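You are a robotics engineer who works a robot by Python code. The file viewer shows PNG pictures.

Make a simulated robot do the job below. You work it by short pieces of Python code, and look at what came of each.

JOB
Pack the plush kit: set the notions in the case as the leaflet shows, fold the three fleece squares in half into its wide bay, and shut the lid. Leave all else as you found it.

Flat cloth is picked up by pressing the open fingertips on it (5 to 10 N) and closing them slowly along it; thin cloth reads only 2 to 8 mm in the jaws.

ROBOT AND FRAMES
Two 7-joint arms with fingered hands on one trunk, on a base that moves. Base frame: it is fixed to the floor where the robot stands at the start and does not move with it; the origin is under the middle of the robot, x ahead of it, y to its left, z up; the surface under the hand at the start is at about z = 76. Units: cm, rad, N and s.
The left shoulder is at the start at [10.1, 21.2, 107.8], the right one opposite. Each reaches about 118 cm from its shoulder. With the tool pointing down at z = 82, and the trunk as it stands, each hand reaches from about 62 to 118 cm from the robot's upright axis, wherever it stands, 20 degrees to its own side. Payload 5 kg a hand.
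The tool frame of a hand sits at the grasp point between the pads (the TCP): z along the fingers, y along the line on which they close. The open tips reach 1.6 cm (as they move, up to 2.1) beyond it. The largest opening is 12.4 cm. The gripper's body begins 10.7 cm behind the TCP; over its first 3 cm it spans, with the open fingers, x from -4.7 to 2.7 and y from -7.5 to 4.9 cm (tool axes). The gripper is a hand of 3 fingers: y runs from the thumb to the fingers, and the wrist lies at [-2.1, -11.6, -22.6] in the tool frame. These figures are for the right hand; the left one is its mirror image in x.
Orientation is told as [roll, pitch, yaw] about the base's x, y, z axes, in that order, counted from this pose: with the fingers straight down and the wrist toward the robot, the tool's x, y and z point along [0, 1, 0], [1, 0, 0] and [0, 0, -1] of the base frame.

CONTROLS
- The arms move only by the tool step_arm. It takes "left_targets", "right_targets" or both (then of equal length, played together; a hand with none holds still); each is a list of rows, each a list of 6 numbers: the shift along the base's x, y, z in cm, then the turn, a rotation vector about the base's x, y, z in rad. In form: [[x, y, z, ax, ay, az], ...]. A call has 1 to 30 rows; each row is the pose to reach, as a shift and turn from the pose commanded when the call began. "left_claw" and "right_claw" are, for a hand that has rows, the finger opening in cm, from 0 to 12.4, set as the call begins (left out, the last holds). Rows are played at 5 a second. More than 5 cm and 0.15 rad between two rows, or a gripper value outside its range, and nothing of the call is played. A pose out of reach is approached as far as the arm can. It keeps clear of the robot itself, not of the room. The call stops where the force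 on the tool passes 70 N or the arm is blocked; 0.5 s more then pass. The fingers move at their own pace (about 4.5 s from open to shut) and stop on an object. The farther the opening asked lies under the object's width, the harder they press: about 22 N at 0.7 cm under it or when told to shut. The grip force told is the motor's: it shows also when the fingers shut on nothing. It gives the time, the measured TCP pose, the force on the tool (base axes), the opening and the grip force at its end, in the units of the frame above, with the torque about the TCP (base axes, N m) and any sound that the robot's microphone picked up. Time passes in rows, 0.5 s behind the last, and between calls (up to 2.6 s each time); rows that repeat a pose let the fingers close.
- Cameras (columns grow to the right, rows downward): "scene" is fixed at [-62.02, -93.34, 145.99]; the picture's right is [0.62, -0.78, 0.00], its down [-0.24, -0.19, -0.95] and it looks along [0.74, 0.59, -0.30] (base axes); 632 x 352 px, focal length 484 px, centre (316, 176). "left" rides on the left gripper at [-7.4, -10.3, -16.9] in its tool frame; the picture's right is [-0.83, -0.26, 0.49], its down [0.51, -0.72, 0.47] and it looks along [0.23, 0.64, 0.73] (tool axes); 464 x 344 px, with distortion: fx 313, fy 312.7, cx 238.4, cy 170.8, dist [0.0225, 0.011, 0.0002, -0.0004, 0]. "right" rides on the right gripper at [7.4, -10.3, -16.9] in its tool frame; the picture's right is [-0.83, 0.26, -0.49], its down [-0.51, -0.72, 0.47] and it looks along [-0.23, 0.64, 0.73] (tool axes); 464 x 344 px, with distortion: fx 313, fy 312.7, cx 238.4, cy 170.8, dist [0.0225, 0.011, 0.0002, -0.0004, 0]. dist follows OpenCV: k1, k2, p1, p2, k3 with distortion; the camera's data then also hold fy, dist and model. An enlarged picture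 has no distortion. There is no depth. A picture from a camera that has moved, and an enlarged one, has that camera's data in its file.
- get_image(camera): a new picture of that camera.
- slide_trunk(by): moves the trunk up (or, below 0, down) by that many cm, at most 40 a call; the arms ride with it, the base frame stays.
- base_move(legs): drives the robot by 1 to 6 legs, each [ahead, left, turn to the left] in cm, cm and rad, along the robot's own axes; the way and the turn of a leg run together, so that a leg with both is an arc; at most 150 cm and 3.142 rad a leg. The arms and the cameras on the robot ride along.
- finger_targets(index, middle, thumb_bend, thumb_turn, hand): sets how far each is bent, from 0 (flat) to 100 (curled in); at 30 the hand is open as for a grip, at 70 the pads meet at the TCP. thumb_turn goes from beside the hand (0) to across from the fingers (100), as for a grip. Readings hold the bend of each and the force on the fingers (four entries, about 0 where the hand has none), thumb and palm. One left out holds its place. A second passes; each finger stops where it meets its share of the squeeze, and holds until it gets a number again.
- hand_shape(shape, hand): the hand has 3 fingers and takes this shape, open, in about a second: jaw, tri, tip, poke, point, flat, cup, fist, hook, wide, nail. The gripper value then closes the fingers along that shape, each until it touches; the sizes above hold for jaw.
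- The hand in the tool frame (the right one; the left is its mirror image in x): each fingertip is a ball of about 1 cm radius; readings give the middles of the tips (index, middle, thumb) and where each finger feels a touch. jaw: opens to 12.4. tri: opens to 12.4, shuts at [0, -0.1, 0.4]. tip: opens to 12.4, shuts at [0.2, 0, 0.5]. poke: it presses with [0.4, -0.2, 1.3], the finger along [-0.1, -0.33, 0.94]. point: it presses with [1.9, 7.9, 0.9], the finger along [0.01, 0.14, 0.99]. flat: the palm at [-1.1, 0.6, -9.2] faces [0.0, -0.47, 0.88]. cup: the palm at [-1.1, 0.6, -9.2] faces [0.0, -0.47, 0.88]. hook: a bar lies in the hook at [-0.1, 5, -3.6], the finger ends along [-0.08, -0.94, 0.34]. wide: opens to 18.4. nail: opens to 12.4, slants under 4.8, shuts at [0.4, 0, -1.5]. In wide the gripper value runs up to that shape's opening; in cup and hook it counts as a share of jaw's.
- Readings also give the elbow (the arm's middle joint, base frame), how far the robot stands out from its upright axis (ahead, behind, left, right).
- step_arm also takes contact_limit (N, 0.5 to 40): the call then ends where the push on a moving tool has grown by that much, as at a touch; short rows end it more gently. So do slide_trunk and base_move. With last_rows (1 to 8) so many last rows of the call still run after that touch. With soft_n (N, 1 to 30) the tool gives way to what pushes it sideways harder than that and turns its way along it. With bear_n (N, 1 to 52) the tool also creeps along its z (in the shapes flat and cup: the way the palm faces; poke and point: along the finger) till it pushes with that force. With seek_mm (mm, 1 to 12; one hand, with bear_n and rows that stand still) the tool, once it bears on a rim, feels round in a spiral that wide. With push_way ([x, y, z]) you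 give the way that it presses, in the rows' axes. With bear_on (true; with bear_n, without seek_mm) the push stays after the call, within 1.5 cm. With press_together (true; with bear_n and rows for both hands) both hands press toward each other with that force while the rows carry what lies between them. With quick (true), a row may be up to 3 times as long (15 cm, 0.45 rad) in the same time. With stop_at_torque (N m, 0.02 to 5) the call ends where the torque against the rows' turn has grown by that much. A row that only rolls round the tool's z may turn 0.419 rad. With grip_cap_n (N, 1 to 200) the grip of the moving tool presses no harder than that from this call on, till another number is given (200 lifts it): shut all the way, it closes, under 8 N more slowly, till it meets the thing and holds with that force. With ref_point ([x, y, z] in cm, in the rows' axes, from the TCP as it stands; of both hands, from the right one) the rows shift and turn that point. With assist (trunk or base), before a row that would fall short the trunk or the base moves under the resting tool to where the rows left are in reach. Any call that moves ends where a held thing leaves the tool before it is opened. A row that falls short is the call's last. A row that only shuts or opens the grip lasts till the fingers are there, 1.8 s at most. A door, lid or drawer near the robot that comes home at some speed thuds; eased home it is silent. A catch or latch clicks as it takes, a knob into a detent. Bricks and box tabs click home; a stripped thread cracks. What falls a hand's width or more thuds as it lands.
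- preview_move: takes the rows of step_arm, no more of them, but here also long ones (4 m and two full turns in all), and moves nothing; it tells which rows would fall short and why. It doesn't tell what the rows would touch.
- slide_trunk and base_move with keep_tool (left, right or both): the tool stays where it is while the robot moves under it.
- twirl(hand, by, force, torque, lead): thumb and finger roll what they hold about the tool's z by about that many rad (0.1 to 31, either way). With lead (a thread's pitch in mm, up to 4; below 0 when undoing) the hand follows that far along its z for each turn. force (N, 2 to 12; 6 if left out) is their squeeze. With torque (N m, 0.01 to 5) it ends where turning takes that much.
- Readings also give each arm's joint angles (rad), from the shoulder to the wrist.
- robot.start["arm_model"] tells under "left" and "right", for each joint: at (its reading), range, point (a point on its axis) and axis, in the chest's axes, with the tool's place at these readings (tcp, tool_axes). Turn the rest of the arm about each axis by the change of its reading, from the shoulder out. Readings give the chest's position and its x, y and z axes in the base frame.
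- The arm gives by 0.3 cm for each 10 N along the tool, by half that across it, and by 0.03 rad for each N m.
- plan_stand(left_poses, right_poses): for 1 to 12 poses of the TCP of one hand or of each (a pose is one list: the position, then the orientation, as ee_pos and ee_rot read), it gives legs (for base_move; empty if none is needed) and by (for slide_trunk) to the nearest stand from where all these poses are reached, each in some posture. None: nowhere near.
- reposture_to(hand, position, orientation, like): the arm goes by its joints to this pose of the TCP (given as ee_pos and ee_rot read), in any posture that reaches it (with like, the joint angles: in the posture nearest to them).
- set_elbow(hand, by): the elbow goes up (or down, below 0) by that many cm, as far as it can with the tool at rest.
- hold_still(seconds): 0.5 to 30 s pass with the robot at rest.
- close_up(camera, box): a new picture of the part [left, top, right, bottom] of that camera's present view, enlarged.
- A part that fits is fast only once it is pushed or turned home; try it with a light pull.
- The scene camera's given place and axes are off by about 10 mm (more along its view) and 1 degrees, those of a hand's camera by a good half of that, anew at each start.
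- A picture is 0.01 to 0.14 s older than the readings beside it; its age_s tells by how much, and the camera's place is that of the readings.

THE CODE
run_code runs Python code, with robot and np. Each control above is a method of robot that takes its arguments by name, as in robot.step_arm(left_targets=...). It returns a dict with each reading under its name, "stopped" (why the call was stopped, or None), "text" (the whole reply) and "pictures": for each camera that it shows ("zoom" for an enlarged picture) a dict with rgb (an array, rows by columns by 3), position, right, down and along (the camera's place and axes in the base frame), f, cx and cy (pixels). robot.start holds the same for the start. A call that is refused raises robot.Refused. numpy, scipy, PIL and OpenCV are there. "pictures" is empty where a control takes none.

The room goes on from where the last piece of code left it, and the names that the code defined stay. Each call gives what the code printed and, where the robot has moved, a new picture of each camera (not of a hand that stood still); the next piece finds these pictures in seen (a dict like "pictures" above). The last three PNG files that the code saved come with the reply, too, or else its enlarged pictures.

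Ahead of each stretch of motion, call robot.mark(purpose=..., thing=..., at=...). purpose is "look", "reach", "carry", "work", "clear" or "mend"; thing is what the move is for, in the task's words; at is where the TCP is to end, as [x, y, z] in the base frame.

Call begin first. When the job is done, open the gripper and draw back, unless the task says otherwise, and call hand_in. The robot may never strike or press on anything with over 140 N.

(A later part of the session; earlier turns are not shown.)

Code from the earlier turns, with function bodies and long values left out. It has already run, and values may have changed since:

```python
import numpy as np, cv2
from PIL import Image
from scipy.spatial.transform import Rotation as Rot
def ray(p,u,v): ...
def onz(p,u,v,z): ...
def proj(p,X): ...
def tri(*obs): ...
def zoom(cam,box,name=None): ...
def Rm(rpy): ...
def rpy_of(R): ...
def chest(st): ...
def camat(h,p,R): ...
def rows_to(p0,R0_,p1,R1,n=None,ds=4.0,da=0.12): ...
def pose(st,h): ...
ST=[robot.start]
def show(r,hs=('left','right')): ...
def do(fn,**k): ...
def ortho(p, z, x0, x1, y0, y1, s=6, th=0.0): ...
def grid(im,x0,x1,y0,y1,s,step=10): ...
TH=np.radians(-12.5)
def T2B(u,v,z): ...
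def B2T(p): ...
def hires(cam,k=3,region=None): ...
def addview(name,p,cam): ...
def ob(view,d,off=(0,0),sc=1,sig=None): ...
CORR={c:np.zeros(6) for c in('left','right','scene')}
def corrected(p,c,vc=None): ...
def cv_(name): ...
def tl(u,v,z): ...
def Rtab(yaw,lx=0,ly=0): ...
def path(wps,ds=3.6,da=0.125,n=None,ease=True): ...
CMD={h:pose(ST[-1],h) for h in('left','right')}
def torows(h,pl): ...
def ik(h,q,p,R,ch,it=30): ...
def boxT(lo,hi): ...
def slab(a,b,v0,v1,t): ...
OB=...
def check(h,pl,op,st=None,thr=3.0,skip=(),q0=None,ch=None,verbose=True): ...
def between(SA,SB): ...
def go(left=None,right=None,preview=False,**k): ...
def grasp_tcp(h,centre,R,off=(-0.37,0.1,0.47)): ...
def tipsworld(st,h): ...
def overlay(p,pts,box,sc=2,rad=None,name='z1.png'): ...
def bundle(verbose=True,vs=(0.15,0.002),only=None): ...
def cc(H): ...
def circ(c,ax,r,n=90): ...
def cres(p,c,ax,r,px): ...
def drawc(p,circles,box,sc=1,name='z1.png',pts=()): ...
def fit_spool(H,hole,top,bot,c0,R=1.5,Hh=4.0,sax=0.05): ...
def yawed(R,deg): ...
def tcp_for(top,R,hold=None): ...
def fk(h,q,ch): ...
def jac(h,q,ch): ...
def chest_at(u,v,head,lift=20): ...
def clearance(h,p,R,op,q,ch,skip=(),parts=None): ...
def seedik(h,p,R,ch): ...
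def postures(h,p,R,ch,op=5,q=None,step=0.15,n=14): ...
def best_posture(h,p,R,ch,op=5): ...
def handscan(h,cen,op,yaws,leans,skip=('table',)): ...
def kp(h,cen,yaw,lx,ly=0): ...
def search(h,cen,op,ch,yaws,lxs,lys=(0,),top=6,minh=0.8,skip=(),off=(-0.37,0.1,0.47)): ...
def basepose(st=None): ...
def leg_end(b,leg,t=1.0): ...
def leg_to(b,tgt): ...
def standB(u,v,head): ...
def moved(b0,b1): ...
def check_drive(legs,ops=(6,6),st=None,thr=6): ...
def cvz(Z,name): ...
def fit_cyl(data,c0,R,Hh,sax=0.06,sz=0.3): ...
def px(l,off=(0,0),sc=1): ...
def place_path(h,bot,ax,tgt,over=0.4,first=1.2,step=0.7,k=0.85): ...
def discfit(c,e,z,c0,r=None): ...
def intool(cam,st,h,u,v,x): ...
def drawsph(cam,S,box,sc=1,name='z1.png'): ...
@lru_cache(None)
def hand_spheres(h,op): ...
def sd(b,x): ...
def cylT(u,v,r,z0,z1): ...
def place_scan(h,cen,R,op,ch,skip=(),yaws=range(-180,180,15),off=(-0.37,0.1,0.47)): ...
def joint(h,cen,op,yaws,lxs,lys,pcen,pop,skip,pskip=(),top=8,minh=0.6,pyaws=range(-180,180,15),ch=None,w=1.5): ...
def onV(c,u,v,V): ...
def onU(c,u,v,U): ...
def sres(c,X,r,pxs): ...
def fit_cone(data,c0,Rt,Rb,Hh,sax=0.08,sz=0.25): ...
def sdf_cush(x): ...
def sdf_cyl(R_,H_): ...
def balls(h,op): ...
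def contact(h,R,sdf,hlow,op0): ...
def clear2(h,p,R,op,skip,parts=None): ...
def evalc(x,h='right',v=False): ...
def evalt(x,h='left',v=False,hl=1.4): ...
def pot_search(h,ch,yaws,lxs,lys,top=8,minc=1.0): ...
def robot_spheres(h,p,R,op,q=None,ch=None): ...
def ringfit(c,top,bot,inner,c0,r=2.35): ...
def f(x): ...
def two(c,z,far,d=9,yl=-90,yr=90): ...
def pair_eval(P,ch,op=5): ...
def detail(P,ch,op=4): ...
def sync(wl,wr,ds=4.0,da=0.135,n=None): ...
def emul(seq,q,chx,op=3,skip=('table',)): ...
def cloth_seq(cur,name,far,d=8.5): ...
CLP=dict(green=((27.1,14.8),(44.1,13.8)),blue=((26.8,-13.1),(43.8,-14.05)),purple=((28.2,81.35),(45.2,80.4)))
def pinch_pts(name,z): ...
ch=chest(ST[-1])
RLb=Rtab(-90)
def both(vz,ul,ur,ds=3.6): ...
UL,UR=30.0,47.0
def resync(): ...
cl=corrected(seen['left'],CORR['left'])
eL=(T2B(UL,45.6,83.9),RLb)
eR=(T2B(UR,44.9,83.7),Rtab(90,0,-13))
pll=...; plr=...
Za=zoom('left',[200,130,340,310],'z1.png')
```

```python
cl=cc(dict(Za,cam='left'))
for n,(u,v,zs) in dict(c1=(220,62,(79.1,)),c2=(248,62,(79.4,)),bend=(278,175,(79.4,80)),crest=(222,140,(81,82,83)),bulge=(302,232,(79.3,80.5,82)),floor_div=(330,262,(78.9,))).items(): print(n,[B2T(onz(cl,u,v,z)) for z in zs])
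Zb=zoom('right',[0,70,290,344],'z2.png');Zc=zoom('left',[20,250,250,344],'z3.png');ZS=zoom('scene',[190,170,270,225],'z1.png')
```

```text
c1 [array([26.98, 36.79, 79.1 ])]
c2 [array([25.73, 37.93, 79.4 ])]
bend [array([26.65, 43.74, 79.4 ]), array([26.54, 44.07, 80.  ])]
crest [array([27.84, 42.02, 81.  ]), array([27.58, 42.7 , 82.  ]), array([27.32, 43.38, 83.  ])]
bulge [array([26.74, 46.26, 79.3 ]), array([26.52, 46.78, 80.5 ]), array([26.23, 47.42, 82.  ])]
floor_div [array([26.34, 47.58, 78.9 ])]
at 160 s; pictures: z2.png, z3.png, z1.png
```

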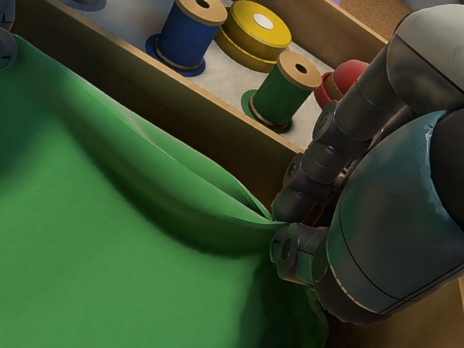

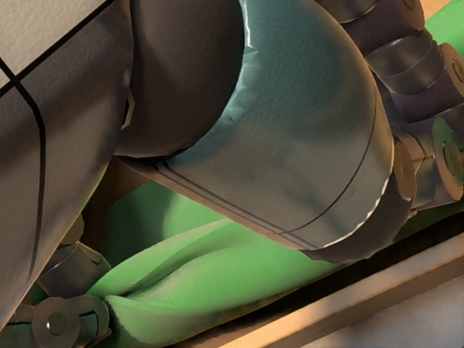

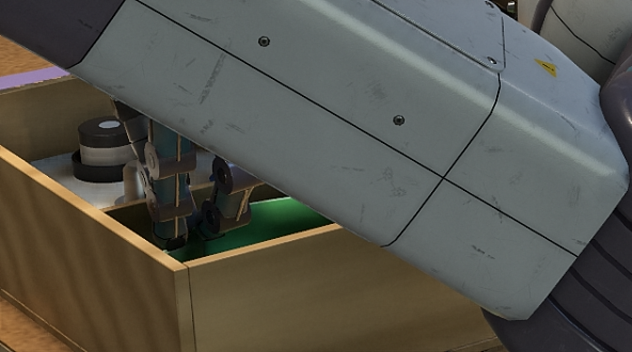

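```python
def both2(vz,ul,ur,ds,lean):
    return sync([CMD['left']]+[(T2B(ul,v,z),RLb) for v,z in vz],[CMD['right']]+[(T2B(ur,v,z+(0.2 if i==len(vz)-1 and z<86 else 0)),Rtab(90,0,l)) for i,((v,z),l) in enumerate(zip(vz,lean))],ds=ds)
def cur_q(): return {h:np.array(ST[-1][h+'_joint angles']) for h in('left','right')}
pl1=both2([(40.5,89.5),(36.5,95),(33.3,95.6),(31.9,94.3)],UL,UR,2.4,(-13,-13,-13,-13))
sv=dict(CMD);CMD['left'],CMD['right']=pl1[0][-1],pl1[1][-1]
pl2=both2([(32.7,91.5),(37,86.9),(41,82.9),(44.0,81.0)],UL,UR,1.6,(-13,-15,-18,-20));CMD.update(sv)
emul([('up',pl1),('lay',pl2)],cur_q(),ch,0.3,skip=('table','floor'))
print(clear2('left',*pl2[0][-1],1.6,('floor','table')),clear2('right',*pl2[1][-1],1.6,('floor','table')))
go(left=pl1[0]+pl2[0],right=pl1[1]+pl2[1],preview=True)
robot.mark(purpose='mend',thing='green fleece square',at=[float(x) for x in T2B(UR,44,81.2)])
r=go(left=pl1[0],right=pl1[1])
```

```text
up:  l err0.00 j4:0.22 (1.5, 'div', 'tip') elb[ 22.  86. 120.] | r err0.00 j4:0.63 (1.6, 'div', 'tip') elb[ 22. -18. 105.] | (9.1, 'body', 'cam', 8)
lay:  l err0.00 j4:0.25 (0.4, 'div', 'thumb') elb[ 12.  93. 117.] | r err0.00 j4:0.64 (0.7, 'div', 'fing') elb[22. -9. 96.] | (9.1, 'body', 'cam', 0)
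(-0.1, 'div', 'thumb') (0.3, 'div', 'fing')
['every row is in reach']
left T [29.99 31.89 94.36] err [-0.01 -0.01  0.06] rot err [-0.4  -0.11 -0.  ]
right T [47.01 31.85 94.28] err [ 0.01 -0.05 -0.02] rot err [0.01 0.22 0.36]
t 162.6 stopped: None
left pos [36.18, 24.64, 94.36] rot [0.002, -0.007, -1.789] F [0.0, -0.2, -0.1] T [0.03, -0.01, -0.01] open 0.0 grip 20.0 ff [0.0, 0.0, 0.0, 0.0, 0.0, 0.1]
   q [1.763, 0.82, -1.607, 2.274, 1.45, -0.874, -0.204] elbow [39.9, 79.79, 120.09] tips [[-0.78, 0.21, 0.47], [1.49, 0.55, 0.39], [0.22, -0.8, 0.16]] bend [70.0, 71.0, 69.0, 100.0]
right pos [52.79, 20.92, 94.28] rot [0.004, -0.227, 1.358] F [-0.5, 0.0, -0.3] T [0.02, -0.07, -0.04] open 0.22 grip 20.3 ff [0.0, 0.0, 0.0, 0.0, 0.0, 0.0]
   q [1.269, 0.737, -0.944, 1.88, 1.625, -1.089, -0.674] elbow [17.7, -22.8, 105.0] tips [[0.8, 0.46, 0.4], [-1.52, -0.01, 0.3], [0.11, -1.47, 0.21]] bend [71.0, 72.0, 65.0, 100.0]
["left joints allow a turn about the tool's z of: [3.316, -2.618]", "right joints allow a turn about the tool's z of: [3.142, -2.793]"]
at 163 s; pictures: scene, right, left
```

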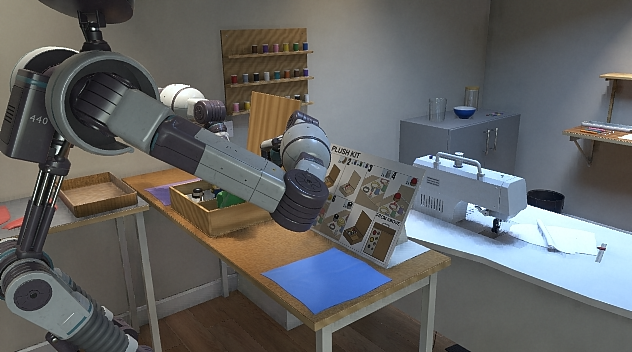

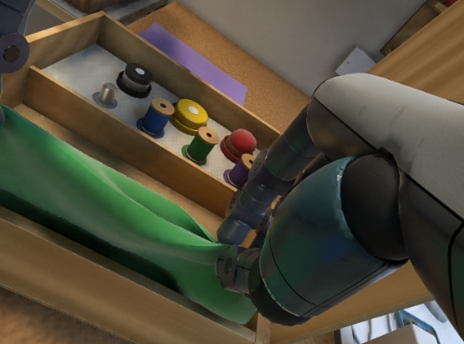

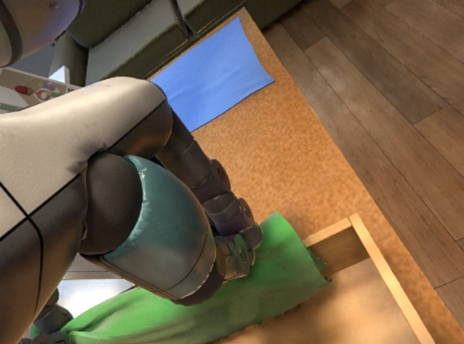

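```python
pl2=both2([(32.7,91.5),(37,86.9),(41,82.9),(43.8,81.1)],UL,UR,1.6,(-13,-15,-18,-20))
robot.mark(purpose='work',thing='green fleece square',at=[float(x) for x in T2B(UR,43.8,81.3)])
r=go(left=pl2[0],right=pl2[1])
Za=zoom('left',[200,110,340,310],'z1.png');Zb=zoom('right',[0,70,290,344],'z2.png')
```

```text
left T [29.98 43.8  81.15] err [-0.02 -0.    0.05] rot err [-0.4  -0.23  0.11]
right T [47.04 43.76 81.36] err [ 0.04 -0.04  0.06] rot err [-0.06 -0.11  0.27]
t 165.6 stopped: None
left pos [38.75, 36.27, 81.15] rot [0.004, -0.007, -1.787] F [0.2, 0.0, -0.2] T [-0.01, 0.0, 0.0] open 0.0 grip 20.2 ff [0.0, 0.0, 0.0, 0.0, 0.0, 0.0]
   q [1.599, 1.035, -1.719, 2.169, 1.494, -0.721, -0.616] elbow [32.1, 87.98, 117.0] tips [[-0.78, 0.21, 0.47], [1.49, 0.55, 0.39], [0.22, -0.8, 0.16]] bend [70.0, 71.0, 69.0, 100.0]
right pos [55.4, 32.54, 81.36] rot [-0.002, -0.348, 1.358] F [-0.7, -0.2, -0.2] T [0.06, -0.08, -0.08] open 0.22 grip 19.7 ff [0.1, 0.0, 0.0, 0.0, 0.1, 0.1]
   q [1.129, 0.52, -1.019, 1.681, 1.529, -0.888, -0.826] elbow [19.21, -14.11, 96.59] tips [[0.8, 0.46, 0.4], [-1.52, -0.01, 0.3], [0.11, -1.47, 0.21]] bend [71.0, 72.0, 65.0, 100.0]
["left joints allow a turn about the tool's z of: [3.491, -2.094]", "right joints allow a turn about the tool's z of: [2.443, -2.618]"]
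at 166 s; pictures: scene, right, left, z1.png, z2.png
```

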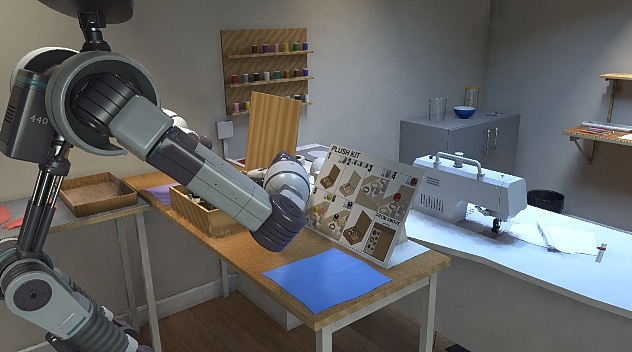

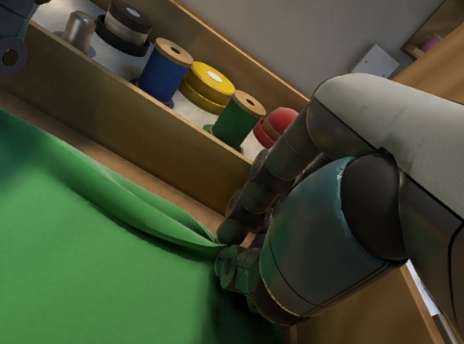

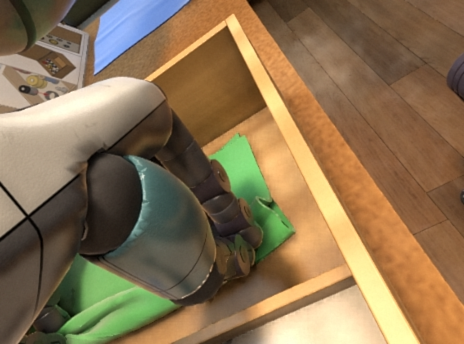

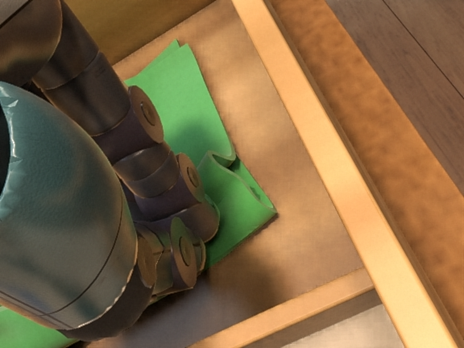

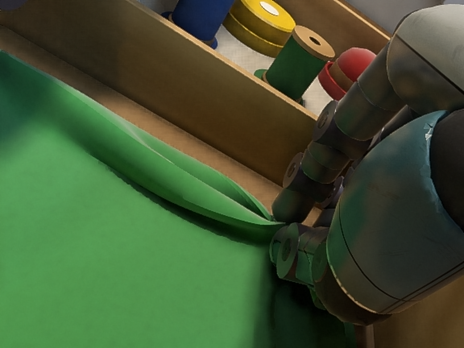

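```python
cl=cc(dict(Za,cam='left'));print([B2T(onz(cl,u,v,79.3)) for u,v in((180,41),(187,44),(275,213))])
robot.mark(purpose='clear',thing='green fleece square',at=[float(x) for x in T2B(UR,42,95)])
r=go(left=[CMD['left']],right=[CMD['right']],left_claw=1.8,right_claw=1.8)
pll,plr=sync([CMD['left'],(T2B(UL,43.6,85),RLb),(T2B(UL-0.5,41,95),RLb)],[CMD['right'],(T2B(UR,43.4,85.2),Rtab(90,0,-19)),(T2B(UR-0.5,40,95),Rtab(90,0,-10))],ds=3)
r=go(left=pll,right=plr)
```

```text
[array([27.3 , 33.24, 79.3 ]), array([27.02, 33.72, 79.3 ]), array([26.42, 44.27, 79.3 ])]
left T [30.01 43.76 81.17] err [ 0.01 -0.04  0.07] rot err [-0.29 -0.17 -0.  ]
right T [47.05 43.73 81.35] err [ 0.05 -0.07  0.05] rot err [-0.06 -0.11  0.15]
t 166.8 stopped: None
left pos [38.77, 36.23, 81.17] rot [0.003, -0.005, -1.789] F [0.1, 0.0, 0.0] T [0.01, 0.01, -0.01] open 1.66 grip 0.2 ff [0.0, 0.1, 0.0, 0.0, 0.0, 0.0]
   q [1.599, 1.035, -1.719, 2.169, 1.492, -0.721, -0.614] elbow [32.19, 88.0, 116.99] tips [[-0.76, 1.85, 0.48], [1.61, 1.9, 0.58], [0.01, -1.98, 0.37]] bend [65.0, 64.0, 65.0, 100.0]
right pos [55.4, 32.51, 81.35] rot [-0.002, -0.348, 1.356] F [-0.5, -0.2, -0.2] T [0.08, -0.09, -0.08] open 1.72 grip 0.1 ff [0.0, 0.1, 0.0, 0.1, 0.0, 0.0]
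   q [1.129, 0.52, -1.018, 1.682, 1.527, -0.888, -0.826] elbow [19.21, -14.11, 96.59] tips [[0.84, 1.96, 0.47], [-1.62, 1.94, 0.52], [0.04, -1.97, 0.34]] bend [64.0, 64.0, 65.0, 100.0]
["left joints allow a turn about the tool's z of: [3.491, -2.094]", "right joints allow a turn about the tool's z of: [2.443, -2.618]"]
left T [29.53 40.94 95.08] err [ 0.03 -0.06  0.08] rot err [-0.4  -0.17 -0.  ]
right T [46.53 39.94 95.03] err [ 0.03 -0.06  0.03] rot err [-0.03  0.11  0.21]
t 168.5 stopped: None
left pos [37.69, 33.58, 95.08] rot [0.003, -0.007, -1.789] F [-0.1, -0.2, -0.1] T [0.03, 0.0, -0.01] open 1.66 grip 0.0 ff [0.1, 0.1, 0.1, 0.1, 0.0, 0.0]
   q [1.765, 1.038, -1.593, 2.311, 1.606, -0.881, -0.44] elbow [33.6, 87.81, 121.9] tips [[-0.82, 1.89, 0.59], [1.61, 1.9, 0.58], [0.01, -1.98, 0.37]] bend [64.0, 64.0, 65.0, 100.0]
right pos [54.07, 28.92, 95.03] rot [0.002, -0.174, 1.356] F [-0.3, -0.3, -0.1] T [0.08, -0.05, -0.04] open 1.72 grip 0.0 ff [0.0, 0.0, 0.1, 0.1, 0.0, 0.1]
   q [1.342, 0.588, -1.016, 1.861, 1.478, -1.119, -0.504] elbow [23.41, -17.69, 104.6] tips [[0.85, 1.73, 0.52], [-1.62, 1.94, 0.52], [0.04, -1.97, 0.34]] bend [64.0, 64.0, 65.0, 100.0]
["left joints allow a turn about the tool's z of: [3.142, -0.698]", "right joints allow a turn about the tool's z of: [2.967, -2.793]"]
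at 169 s; pictures: scene, right, left
```

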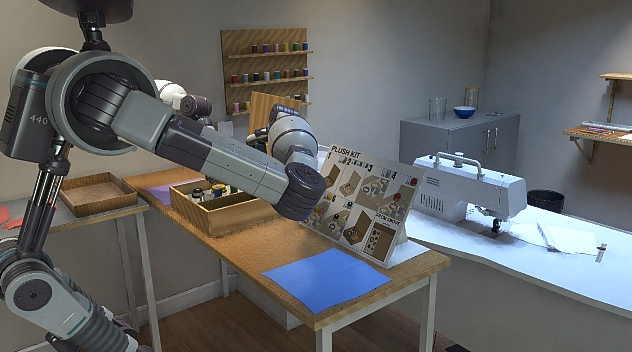

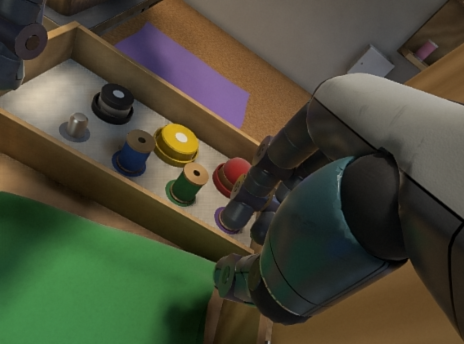

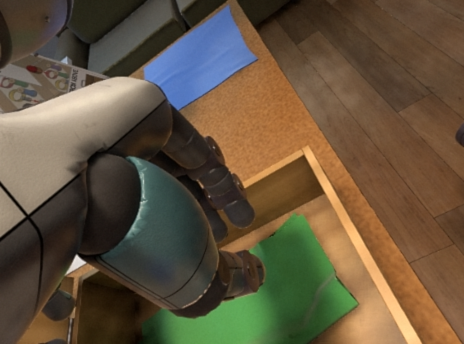

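```python
def bayview(z=79.5,name='z1.png',k=2):
    Bx=(21,56,28,52);ims=[grid(ortho(cc(hires(h,k)),z,*Bx,s=20,th=TH),*Bx,20,5) for h in('left','right')]
    im=np.hstack(ims);im=np.clip((im/255.)**0.8*255,0,255).astype(np.uint8);Image.fromarray(im).save(name)
bayview()
Za=zoom('left',[260,200,400,344],'z2.png')
```

```text
at 169 s; pictures: z1.png, z2.png
```

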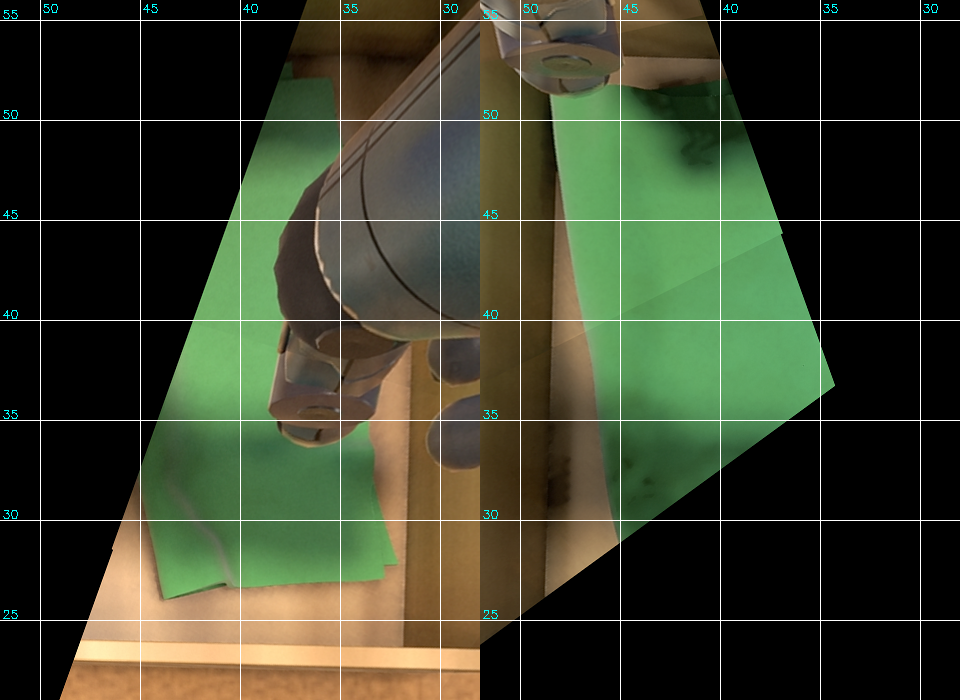

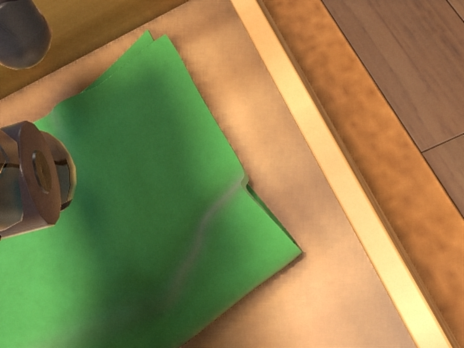

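```python
print(list(OB.keys()))
print(CLP)
r=robot.get_image(camera='scene')
from PIL import Image
Image.fromarray(r['pictures']['scene']['rgb']).resize((1264,704),Image.LANCZOS).save('s.png')
```

```text
['table', 'lid', 'handle', 'leaf', 'strutL', 'strutR', 'wallB', 'wallF', 'wallR', 'wallL', 'bay', 'div', 'socket', 'wall', 'sew', 'iron', 'side', 'spB', 'spG', 'ringR', 'ringY', 'ringK', 'spP', 'rail', 'thimP', 'cush', 'cush2', 'tape', 'pot', 'floor']
{'green': ((27.1, 14.8), (44.1, 13.8)), 'blue': ((26.8, -13.1), (43.8, -14.05)), 'purple': ((28.2, 81.35), (45.2, 80.4))}
at 169 s; pictures: s.png
```

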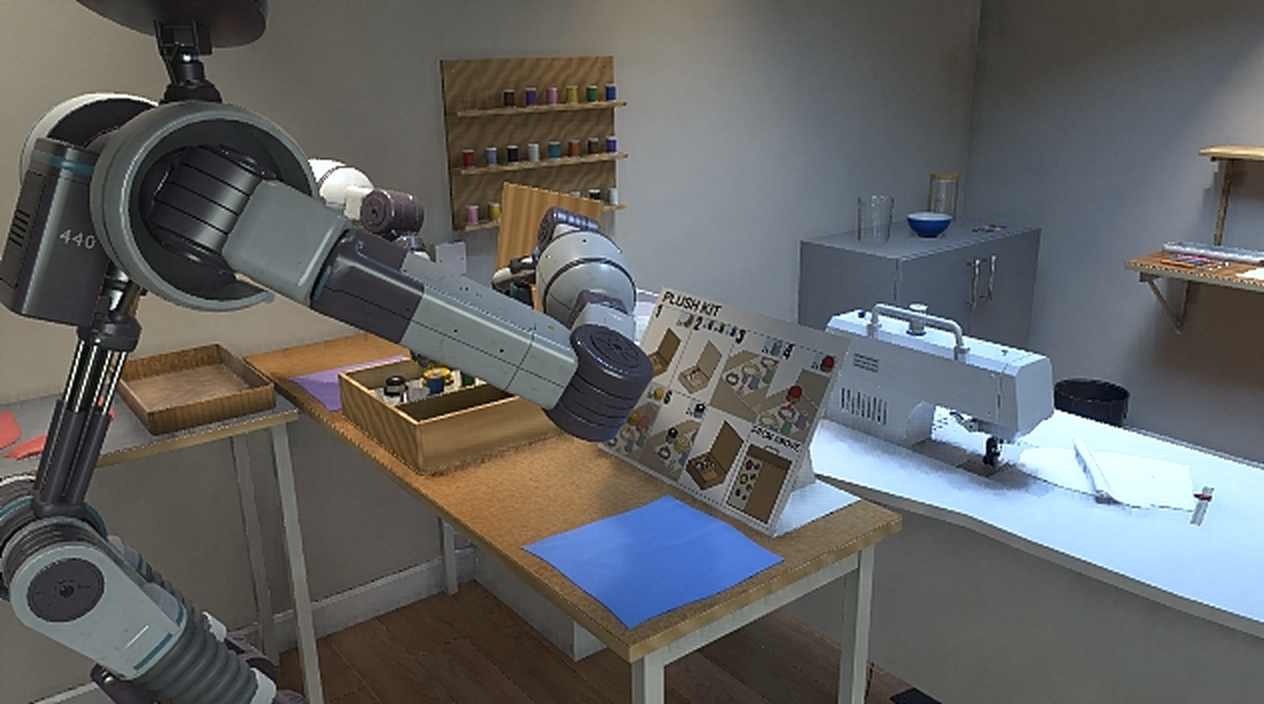

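```python
bayview()
ch=chest(ST[-1])
print(cur_q())
for h in CMD: print(h,B2T(CMD[h][0]))
show(ST[-1])
for n in ('lid','handle','leaf','wallR','div','wallF','wallB'): print(n,OB[n])
```

```text
{'left': array([ 1.76,  1.04, -1.59,  2.31,  1.61, -0.88, -0.44]), 'right': array([ 1.34,  0.59, -1.02,  1.86,  1.48, -1.12, -0.5 ])}
left [29.5 41.  95. ]
right [46.5 40.  95. ]
t 168.5 stopped: None
left pos [37.69, 33.58, 95.08] rot [0.003, -0.007, -1.789] F [-0.1, -0.2, -0.1] T [0.03, 0.0, -0.01] open 1.66 grip 0.0 ff [0.1, 0.1, 0.1, 0.1, 0.0, 0.0]
   q [1.765, 1.038, -1.593, 2.311, 1.606, -0.881, -0.44] elbow [33.6, 87.81, 121.9] tips [[-0.82, 1.89, 0.59], [1.61, 1.9, 0.58], [0.01, -1.98, 0.37]] bend [64.0, 64.0, 65.0, 100.0]
right pos [54.07, 28.92, 95.03] rot [0.002, -0.174, 1.356] F [-0.3, -0.3, -0.1] T [0.08, -0.05, -0.04] open 1.72 grip 0.0 ff [0.0, 0.0, 0.1, 0.1, 0.0, 0.1]
   q [1.342, 0.588, -1.016, 1.861, 1.478, -1.119, -0.504] elbow [23.41, -17.69, 104.6] tips [[0.85, 1.73, 0.52], [-1.62, 1.94, 0.52], [0.04, -1.97, 0.34]] bend [64.0, 64.0, 65.0, 100.0]
["left joints allow a turn about the tool's z of: [3.142, -0.698]", "right joints allow a turn about the tool's z of: [2.967, -2.793]"]
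lid (array([ 58.  ,  47.08, 103.75]), array([[ 0.2 ,  0.  ,  0.98],
       [ 0.  ,  1.  ,  0.  ],
       [ 0.98,  0.  , -0.2 ]]), array([16.06, 16.72,  0.45]))
handle (array([ 62.35,  46.75, 116.  ]), array([[1., 0., 0.],
       [0., 1., 0.],
       [0., 0., 1.]]), array([1.85, 6.25, 2.  ]))
leaf (array([58.6, -0.4, 91.4]), array([[ 0.49,  0.  ,  0.87],
       [ 0.  ,  1.  ,  0.  ],
       [ 0.87,  0.  , -0.49]]), array([15.05, 21.  ,  0.35]))
wallR (array([38.6 , 30.75, 82.65]), array([[1., 0., 0.],
       [0., 1., 0.],
       [0., 0., 1.]]), array([15.7 ,  0.4 ,  4.65]))
div (array([38.15, 48.9 , 81.  ]), array([[1., 0., 0.],
       [0., 1., 0.],
       [0., 0., 1.]]), array([15.15,  0.4 ,  3.  ]))
wallF (array([23.15, 47.17, 82.65]), array([[1., 0., 0.],
       [0., 1., 0.],
       [0., 0., 1.]]), array([ 0.55, 16.82,  4.65]))
wallB (array([53.92, 47.17, 82.65]), array([[1., 0., 0.],
       [0., 1., 0.],
       [0., 0., 1.]]), array([ 0.43, 16.82,  4.65]))
at 169 s; pictures: z1.png
```

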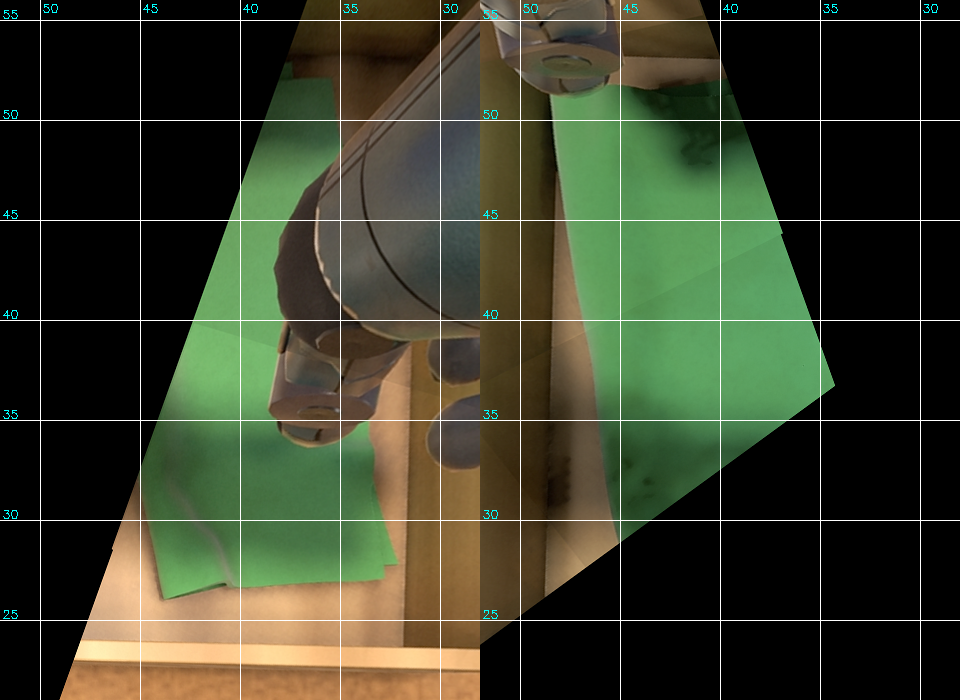

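```python
Hs=cc(hires('scene',3,region=(230,220,420,340)))
Bx=(15,56,-32,6)
im=grid(ortho(Hs,78.3,*Bx,s=20,th=TH),*Bx,20,5)
Image.fromarray(im).save('z1.png')
RL=Rtab(-93,0,-0.5);RR=Rtab(87,0,-0.8)
pn,pf=pinch_pts('blue',80.6)
un,vn,_=B2T(pn);uf,vf,_=B2T(pf)
wl=[CMD['left'],(T2B(28.5,25,95),Rtab(-91)),(T2B(un+0.3,vn+7,91),RL),(T2B(un,vn,85),RL)]
wr=[CMD['right'],(T2B(45.2,24,95),Rtab(89,0,-6)),(T2B(uf+0.3,vf+7,91),RR),(T2B(uf,vf,85),RR)]
pl,pr=sync(wl,wr)
pl2,pr2=sync([pl[-1],(pn,RL)],[pr[-1],(pf,RR)],ds=2.5)
print(len(pl),len(pl2))
q=emul([('reach',(pl,pr)),('down',(pl2,pr2))],cur_q(),ch,op=6)
print(q)
go(left=pl+pl2,right=pr+pr2,preview=True)
```

```text
16 2
reach:  l err0.00 j4:0.20 (6.2, 'wallR', 'tip') elb[ 33.  43. 111.] | r err0.00 j4:0.55 (5.8, 'wallR', 'tip') elb[  3. -35. 118.] | (7.5, 'body', 'cam', 15)
down:  l err0.00 j2:0.22 (14.2, 'wallR', 'fore') elb[ 32.  42. 109.] | r err0.00 j6:0.84 (5.0, 'leaf', 'tip') elb[  3. -35. 116.] | (7.5, 'body', 'cam', 1)
{'left': array([ 1.58, -0.18, -1.74,  1.52,  1.1 , -0.81,  0.12]), 'right': array([ 0.95,  1.3 , -0.84,  1.6 ,  2.  , -1.15, -1.47])}
['every row is in reach']
at 169 s; pictures: scene, z1.png
```

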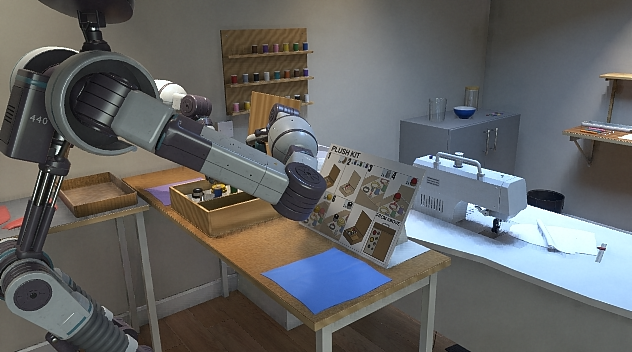

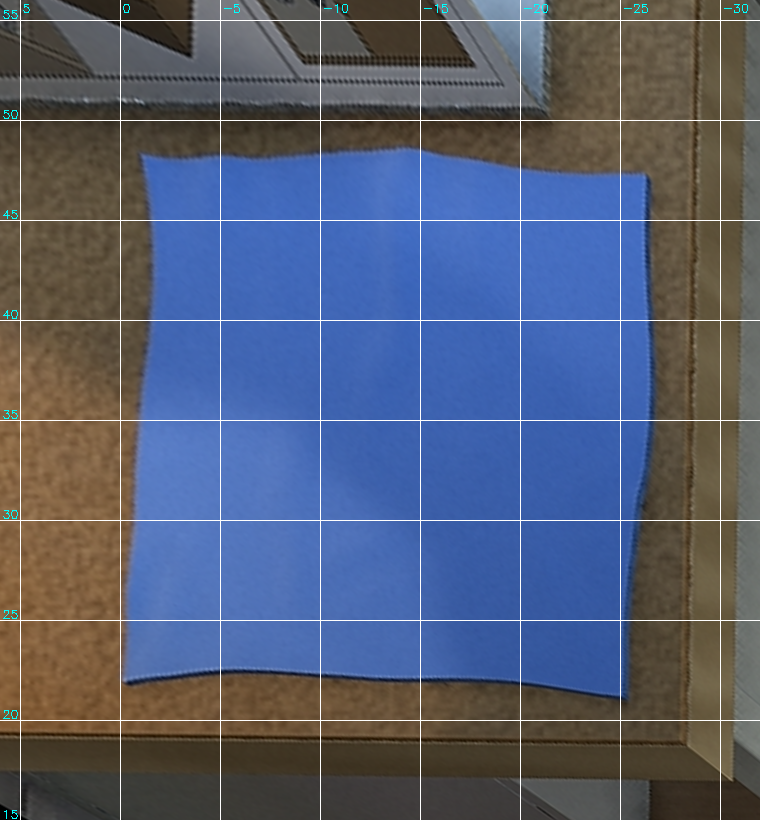

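```python
wl=[CMD['left'],(T2B(28.5,25,95),Rtab(-91)),(T2B(un+0.3,vn+6,90.5),RL),(T2B(un,vn+0.3,84.5),RL),(pn,RL)]
wr=[CMD['right'],(T2B(45.2,24,95),Rtab(89,0,-6)),(T2B(uf+0.3,vf+6,90.5),RR),(T2B(uf,vf+0.3,84.5),RR),(pf,RR)]
pl,pr=sync(wl,wr)
print(len(pl))
for a in pr[-5:]: print(B2T(a[0]))
q=emul([('reach',(pl,pr))],cur_q(),ch,op=6)
robot.mark(purpose='reach',thing='blue fleece square',at=[float(x) for x in pf])
r=go(left=pl,right=pr,left_claw=6.0,right_claw=6.0)
```

```text
17
[43.77 -7.31 90.75]
[ 43.59 -10.62  88.97]
[ 43.46 -13.12  86.15]
[ 43.43 -13.97  82.49]
[ 43.43 -14.05  80.6 ]
reach:  l err0.00 j4:0.20 (6.2, 'wallR', 'tip') elb[ 32.  42. 109.] | r err0.00 j4:0.55 (5.0, 'leaf', 'tip') elb[  3. -35. 116.] | (7.5, 'body', 'cam', 16)
left T [ 26.42 -13.18  80.74] err [-0.01 -0.08  0.14] rot err [-0.2  -0.16  0.31]
right T [ 43.36 -14.09  80.68] err [-0.07 -0.04  0.08] rot err [0.2  0.51 0.39]
t 172.5 stopped: None
left pos [22.94, -18.59, 80.74] rot [0.003, -0.012, -1.836] F [0.2, -0.1, 0.3] T [0.03, 0.01, -0.03] open 5.92 grip 0.1 ff [0.0, 0.0, 0.1, 0.1, 0.0, 0.0]
   q [1.431, -0.166, -1.602, 1.527, 1.004, -0.949, 0.03] elbow [37.71, 35.5, 103.31] tips [[-0.79, 3.85, 0.48], [1.67, 3.97, 0.49], [-0.03, -4.09, 0.26]] bend [51.0, 51.0, 51.0, 100.0]
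right pos [39.28, -23.14, 80.68] rot [0.009, -0.017, 1.307] F [-0.2, -0.1, 0.3] T [0.0, -0.04, -0.03] open 5.64 grip 0.1 ff [0.0, 0.0, 0.0, 0.1, 0.1, 0.1]
   q [0.944, 1.288, -0.829, 1.587, 2.004, -1.169, -1.477] elbow [-4.1, -34.5, 115.4] tips [[0.77, 3.89, 0.49], [-1.58, 3.99, 0.56], [0.02, -4.06, 0.41]] bend [51.0, 51.0, 52.0, 100.0]
["left joints allow a turn about the tool's z of: [1.047, -1.745]", "right joints allow a turn about the tool's z of: [0.873, -2.094]"]
at 172 s; pictures: scene, right, left
```

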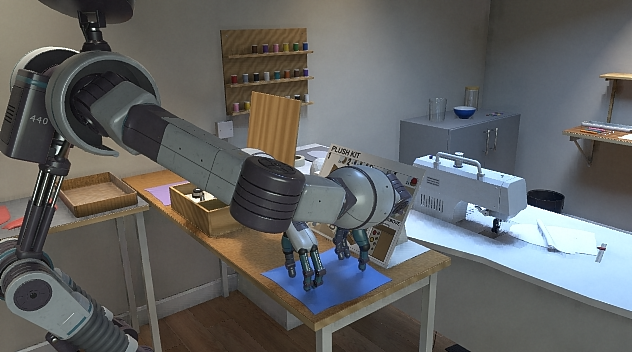

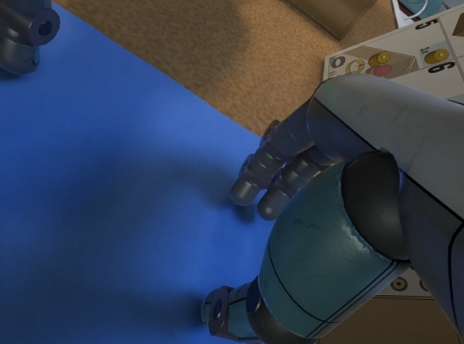

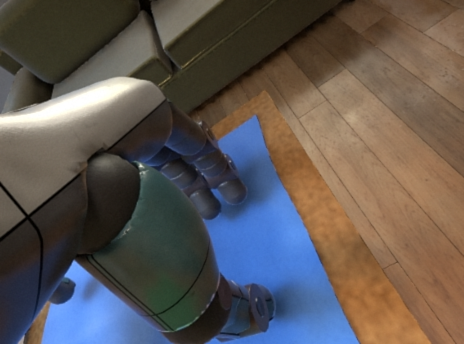

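```python
robot.mark(purpose='work',thing='blue fleece square: pinch up its centre line',at=[float(x) for x in T2B(uf,vf,79.6)])
r=go(left=[CMD['left']]*4,right=[CMD['right']]*4,bear_n=8)
print(r['text'])
```

```text
left T [ 26.44 -13.16  79.71] err [ 0.01 -0.06 -0.89] rot err [-0.09 -0.28  0.42]
right T [ 43.4  -14.02  79.61] err [-0.03  0.03 -0.99] rot err [-0.26  0.41  0.33]
t 173.8 stopped: None
left pos [22.96, -18.57, 79.71] rot [0.005, -0.01, -1.834] F [0.9, 0.0, 8.7] T [0.22, -0.12, 0.04] open 5.96 grip 0.0 ff [0.0, 0.1, 0.0, 0.0, 0.1, 0.0]
   q [1.421, -0.168, -1.611, 1.511, 0.995, -0.941, 0.023] elbow [37.39, 35.51, 102.89] tips [[-0.79, 3.85, 0.48], [1.67, 3.97, 0.49], [-0.03, -4.09, 0.26]] bend [51.0, 51.0, 50.0, 100.0]
right pos [39.34, -23.08, 79.61] rot [0.007, -0.009, 1.306] F [-0.6, -0.4, 6.5] T [-0.21, -0.01, -0.06] open 5.72 grip 0.1 ff [0.1, 0.0, 0.0, 0.0, 0.0, 0.1]
   q [0.937, 1.276, -0.833, 1.578, 1.988, -1.159, -1.478] elbow [-3.9, -34.39, 114.89] tips [[0.77, 3.89, 0.49], [-1.58, 3.99, 0.56], [0.02, -4.06, 0.41]] bend [51.0, 51.0, 51.0, 100.0]
["left joints allow a turn about the tool's z of: [1.047, -1.745]", "right joints allow a turn about the tool's z of: [0.873, -2.094]"]
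time: 173.8
left_ee_pos: [22.96, -18.57, 79.71]
left_ee_rot: [0.005, -0.01, -1.834]
left_wrist_force: [0.9, 0.0, 8.7]
left_mean force: [0.43, -0.18, 2.99]
left_torque: [0.22, -0.12, 0.04]
left_opening: 5.96
left_gripper_force: 0.0
left_shape: jaw
left_bend: [51.0, 51.0, 50.0, 100.0]
left_finger forces: [0.0, 0.1, 0.0, 0.0, 0.1, 0.0]
left_fingertips: [[-0.79, 3.85, 0.48], [1.67, 3.97, 0.49], [-0.03, -4.09, 0.26]]
left_joint angles: [1.421, -0.168, -1.611, 1.511, 0.995, -0.941, 0.023]
left_elbow: [37.39, 35.51, 102.89]
right_ee_pos: [39.34, -23.08, 79.61]
right_ee_rot: [0.007, -0.009, 1.306]
right_wrist_force: [-0.6, -0.4, 6.5]
right_mean force: [-0.29, -0.44, 1.64]
right_torque: [-0.21, -0.01, -0.06]
right_opening: 5.72
right_gripper_force: 0.1
right_shape: jaw
right_bend: [51.0, 51.0, 51.0, 100.0]
right_finger forces: [0.1, 0.0, 0.0, 0.0, 0.0, 0.1]
right_fingertips: [[0.77, 3.89, 0.49], [-1.58, 3.99, 0.56], [0.02, -4.06, 0.41]]
right_joint angles: [0.937, 1.276, -0.833, 1.578, 1.988, -1.159, -1.478]
right_elbow: [-3.9, -34.39, 114.89]
left joints allow a turn about the tool's z of: [1.047, -1.745]
right joints allow a turn about the tool's z of: [0.873, -2.094]
trunk travel left (down, up): [-46.9, 9.4]
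robot x, y, heading: [-8.91, 33.53, -0.172]
stands out: [63.0, 26.0, 29.0, 76.0]
chest position: [-4.8, 33.02, 128.67]
chest axes: [[0.9037, -0.1543, -0.3995], [0.168, 0.9858, -0.0007], [0.3939, -0.0665, 0.9168]]
at 174 s; pictures: scene, right, left
```

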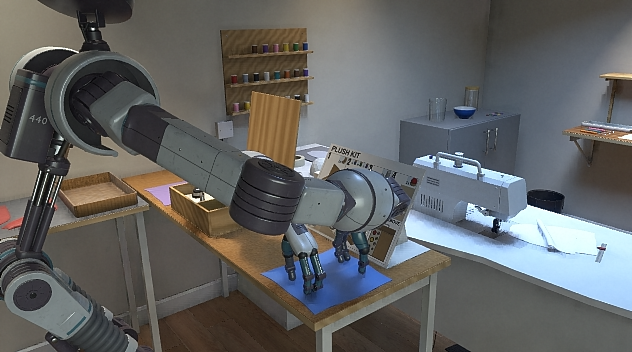

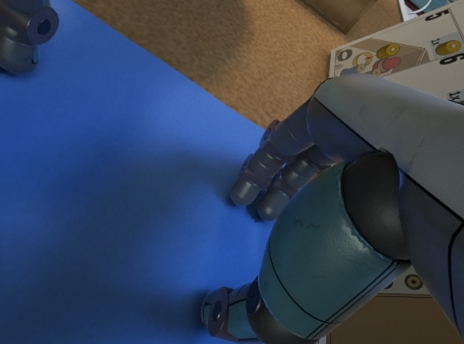

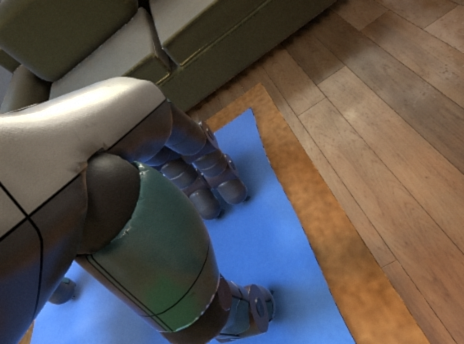

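```python
def cop(h,r,F0=(0,0,0.3),T0=None):
    p,R=pose(r,h);F=np.array(r[h+'_wrist_force'])-np.array(F0);T=np.array(r[h+'_torque'])-np.array(T0)
    c=np.array([-T[1]/F[2],T[0]/F[2],0])*100
    return (R.T@c)[:2].round(1),F.round(1)
T0={'left':(0.03,0.01,-0.03),'right':(0,-0.04,-0.03)}
def tilt(R,ly): return R@Rot.from_euler('x',np.radians(ly)).as_matrix()
l=[(CMD['left'][0],tilt(CMD['left'][1],0.6))]*3;rr=[(CMD['right'][0],tilt(CMD['right'][1],0.7))]*3
r=go(left=l,right=rr,bear_n=8)
for h in T0: print(h,cop(h,r,T0=T0[h]))
```

```text
left T [ 26.45 -13.18  79.75] err [ 0.01 -0.02  0.04] rot err [-0.31  0.19 -0.  ]
right T [ 43.41 -14.05  79.58] err [ 0.01 -0.03 -0.03] rot err [ 0.29 -0.3  -0.  ]
t 175.0 stopped: None
left pos [22.97, -18.59, 79.75] rot [0.002, -0.005, -1.834] F [2.4, -0.9, 5.8] T [-0.06, -0.08, 0.06] open 5.96 grip 0.1 ff [0.0, 0.0, 0.0, 0.1, 0.0, 0.0]
   q [1.422, -0.171, -1.609, 1.51, 1.0, -0.946, 0.023] elbow [37.42, 35.42, 102.99] tips [[-0.88, 3.89, 0.48], [1.43, 3.96, 0.48], [-0.01, -4.19, 0.33]] bend [51.0, 51.0, 51.0, 100.0]
right pos [39.34, -23.11, 79.58] rot [0.002, -0.002, 1.306] F [-1.2, 0.1, 8.9] T [0.02, 0.01, -0.01] open 6.02 grip 0.1 ff [0.0, 0.0, 0.0, 0.1, 0.0, 0.0]
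   q [0.937, 1.278, -0.833, 1.583, 1.981, -1.155, -1.475] elbow [-3.9, -34.39, 114.89] tips [[0.78, 3.97, 0.46], [-1.58, 3.99, 0.56], [0.02, -4.06, 0.41]] bend [51.0, 51.0, 51.0, 100.0]
["left joints allow a turn about the tool's z of: [1.047, -1.745]", "right joints allow a turn about the tool's z of: [0.873, -2.094]"]
left (array([2. , 1.2]), array([ 2.4, -0.9,  5.5]))
right (array([0.6, 0.1]), array([-1.2,  0.1,  8.6]))
at 175 s; pictures: scene, right
```

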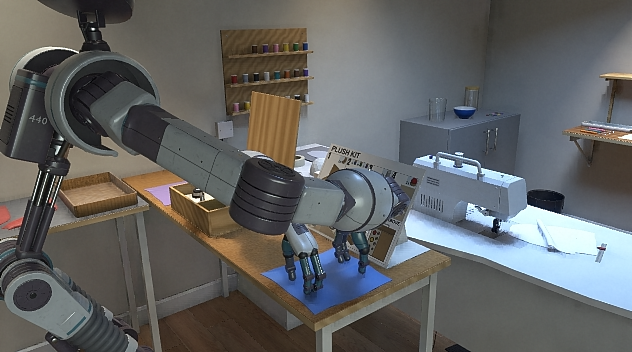

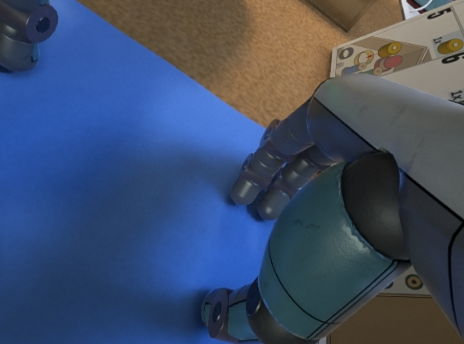

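```python
r=go(left=[CMD['left']]*14,right=[CMD['right']]*14,left_claw=0,right_claw=0,bear_n=8,grip_cap_n=20)
Hs=cc(hires('scene',3,region=(230,220,420,340)))
Bx=(15,56,-32,6)
Image.fromarray(grid(ortho(Hs,78.3,*Bx,s=20,th=TH),*Bx,20,5)).save('z1.png')
```

```text
left T [ 26.35 -13.24  79.69] err [-0.1  -0.06 -0.06] rot err [-0.34  0.02 -0.52]
right T [ 43.42 -13.82  79.51] err [ 0.01  0.23 -0.07] rot err [ 0.17 -0.01 -0.11]
t 179.7 stopped: None
left pos [22.86, -18.63, 79.69] rot [0.002, -0.011, -1.843] F [-2.0, -0.2, 8.6] T [-0.1, 0.1, 0.01] open 0.4 grip 20.3 ff [0.1, 0.1, 0.1, 0.0, 0.0, 0.1]
   q [1.419, -0.169, -1.609, 1.508, 1.005, -0.941, 0.01] elbow [37.37, 35.4, 102.78] tips [[-0.82, 0.9, 0.52], [1.65, 1.0, 0.31], [-0.02, -0.98, 0.18]] bend [70.0, 70.0, 69.0, 100.0]
right pos [39.4, -22.89, 79.51] rot [0.002, -0.005, 1.304] F [0.9, 3.3, 7.4] T [0.26, -0.06, -0.07] open 0.86 grip 19.9 ff [0.0, 0.0, 0.0, 0.1, 0.0, 0.1]
   q [0.935, 1.276, -0.831, 1.583, 1.981, -1.154, -1.473] elbow [-3.9, -34.4, 114.81] tips [[0.71, 1.96, 0.41], [-1.5, 1.14, 0.49], [0.19, 0.05, -0.03]] bend [65.0, 70.0, 74.0, 100.0]
["left joints allow a turn about the tool's z of: [1.047, -1.745]", "right joints allow a turn about the tool's z of: [0.873, -2.094]"]
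at 180 s; pictures: scene, right, left, z1.png
```

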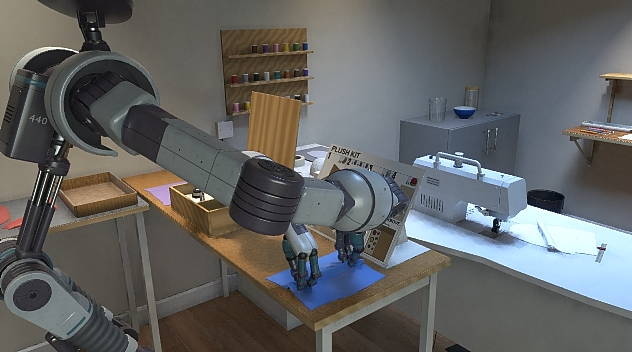

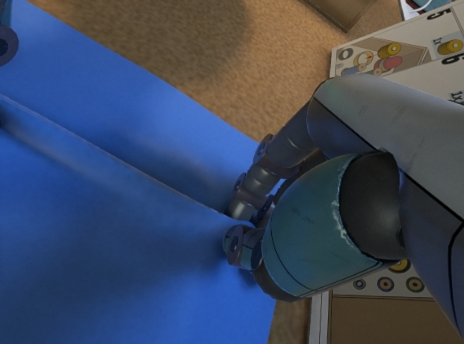

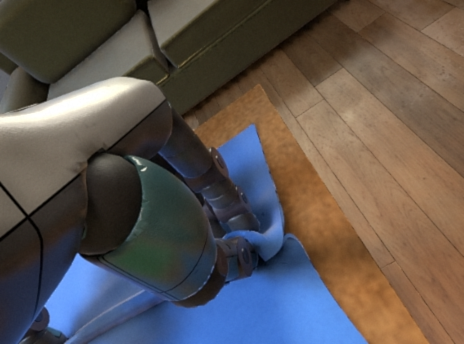

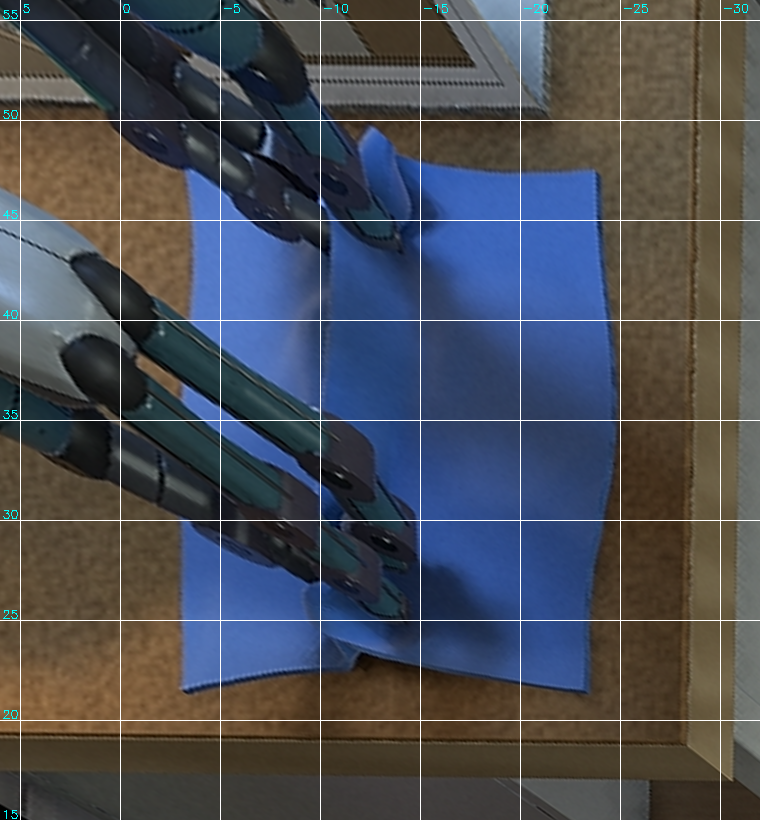

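```python
RLc=CMD['left'][1];RRc=CMD['right'][1]
wl=[CMD['left'],(T2B(26.5,-13.1,86),RLc),(T2B(26.9,-11.5,96),Rtab(-92))]
wr=[CMD['right'],(T2B(43.5,-13.9,86),RRc),(T2B(43.9,-12.3,96),Rtab(88))]
pl,pr=sync(wl,wr,ds=2.6)
print(len(pl))
q=emul([('lift',(pl,pr))],cur_q(),ch,op=1)
robot.mark(purpose='carry',thing='blue fleece square',at=[float(x) for x in T2B(46.6,42,82)])
r=go(left=pl,right=pr)
resync()
zoom('scene',[230,170,420,330],'z1.png')
```

```text
8
lift:  l err0.00 j2:0.23 (10.2, 'wallR', 'fore') elb[ 33.  43. 111.] | r err0.00 j6:0.69 (5.2, 'leaf', 'tip') elb[  3. -36. 120.] | (7.3, 'body', 'cam', 0)
left T [ 27.01 -11.4   95.54] err [ 0.11  0.1  -0.46] rot err [ 0.4  -0.13  0.11]
right T [ 43.84 -12.59  95.58] err [-0.06 -0.29 -0.42] rot err [-0.11  0.12 -0.21]
t 181.8 stopped: None
left pos [23.9, -16.98, 95.54] rot [0.002, 0.007, -1.822] F [0.4, -0.3, -0.4] T [0.03, 0.05, -0.02] open 0.12 grip 20.4 ff [0.0, 0.0, 0.0, 0.1, 0.0, 0.0]
   q [1.674, -0.152, -1.524, 1.677, 1.171, -1.063, 0.171] elbow [42.8, 35.41, 113.8] tips [[-0.98, 0.77, 0.59], [1.56, 0.88, 0.29], [0.02, -1.04, 0.34]] bend [69.0, 71.0, 69.0, 100.0]
right pos [40.08, -21.78, 95.58] rot [0.002, 0.002, 1.314] F [-0.6, -0.1, -0.3] T [0.05, -0.08, -0.04] open 0.82 grip 19.8 ff [0.0, 0.0, 0.0, 0.0, 0.0, 0.0]
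   q [1.068, 1.367, -0.721, 1.735, 2.014, -1.323, -1.274] elbow [-4.99, -35.59, 120.0] tips [[0.71, 1.96, 0.41], [-1.48, 1.05, 0.45], [0.19, 0.05, -0.03]] bend [65.0, 70.0, 74.0, 100.0]
["left joints allow a turn about the tool's z of: [1.222, -1.571]", "right joints allow a turn about the tool's z of: [1.222, -2.094]"]
at 182 s; pictures: scene, right, left, z1.png
```

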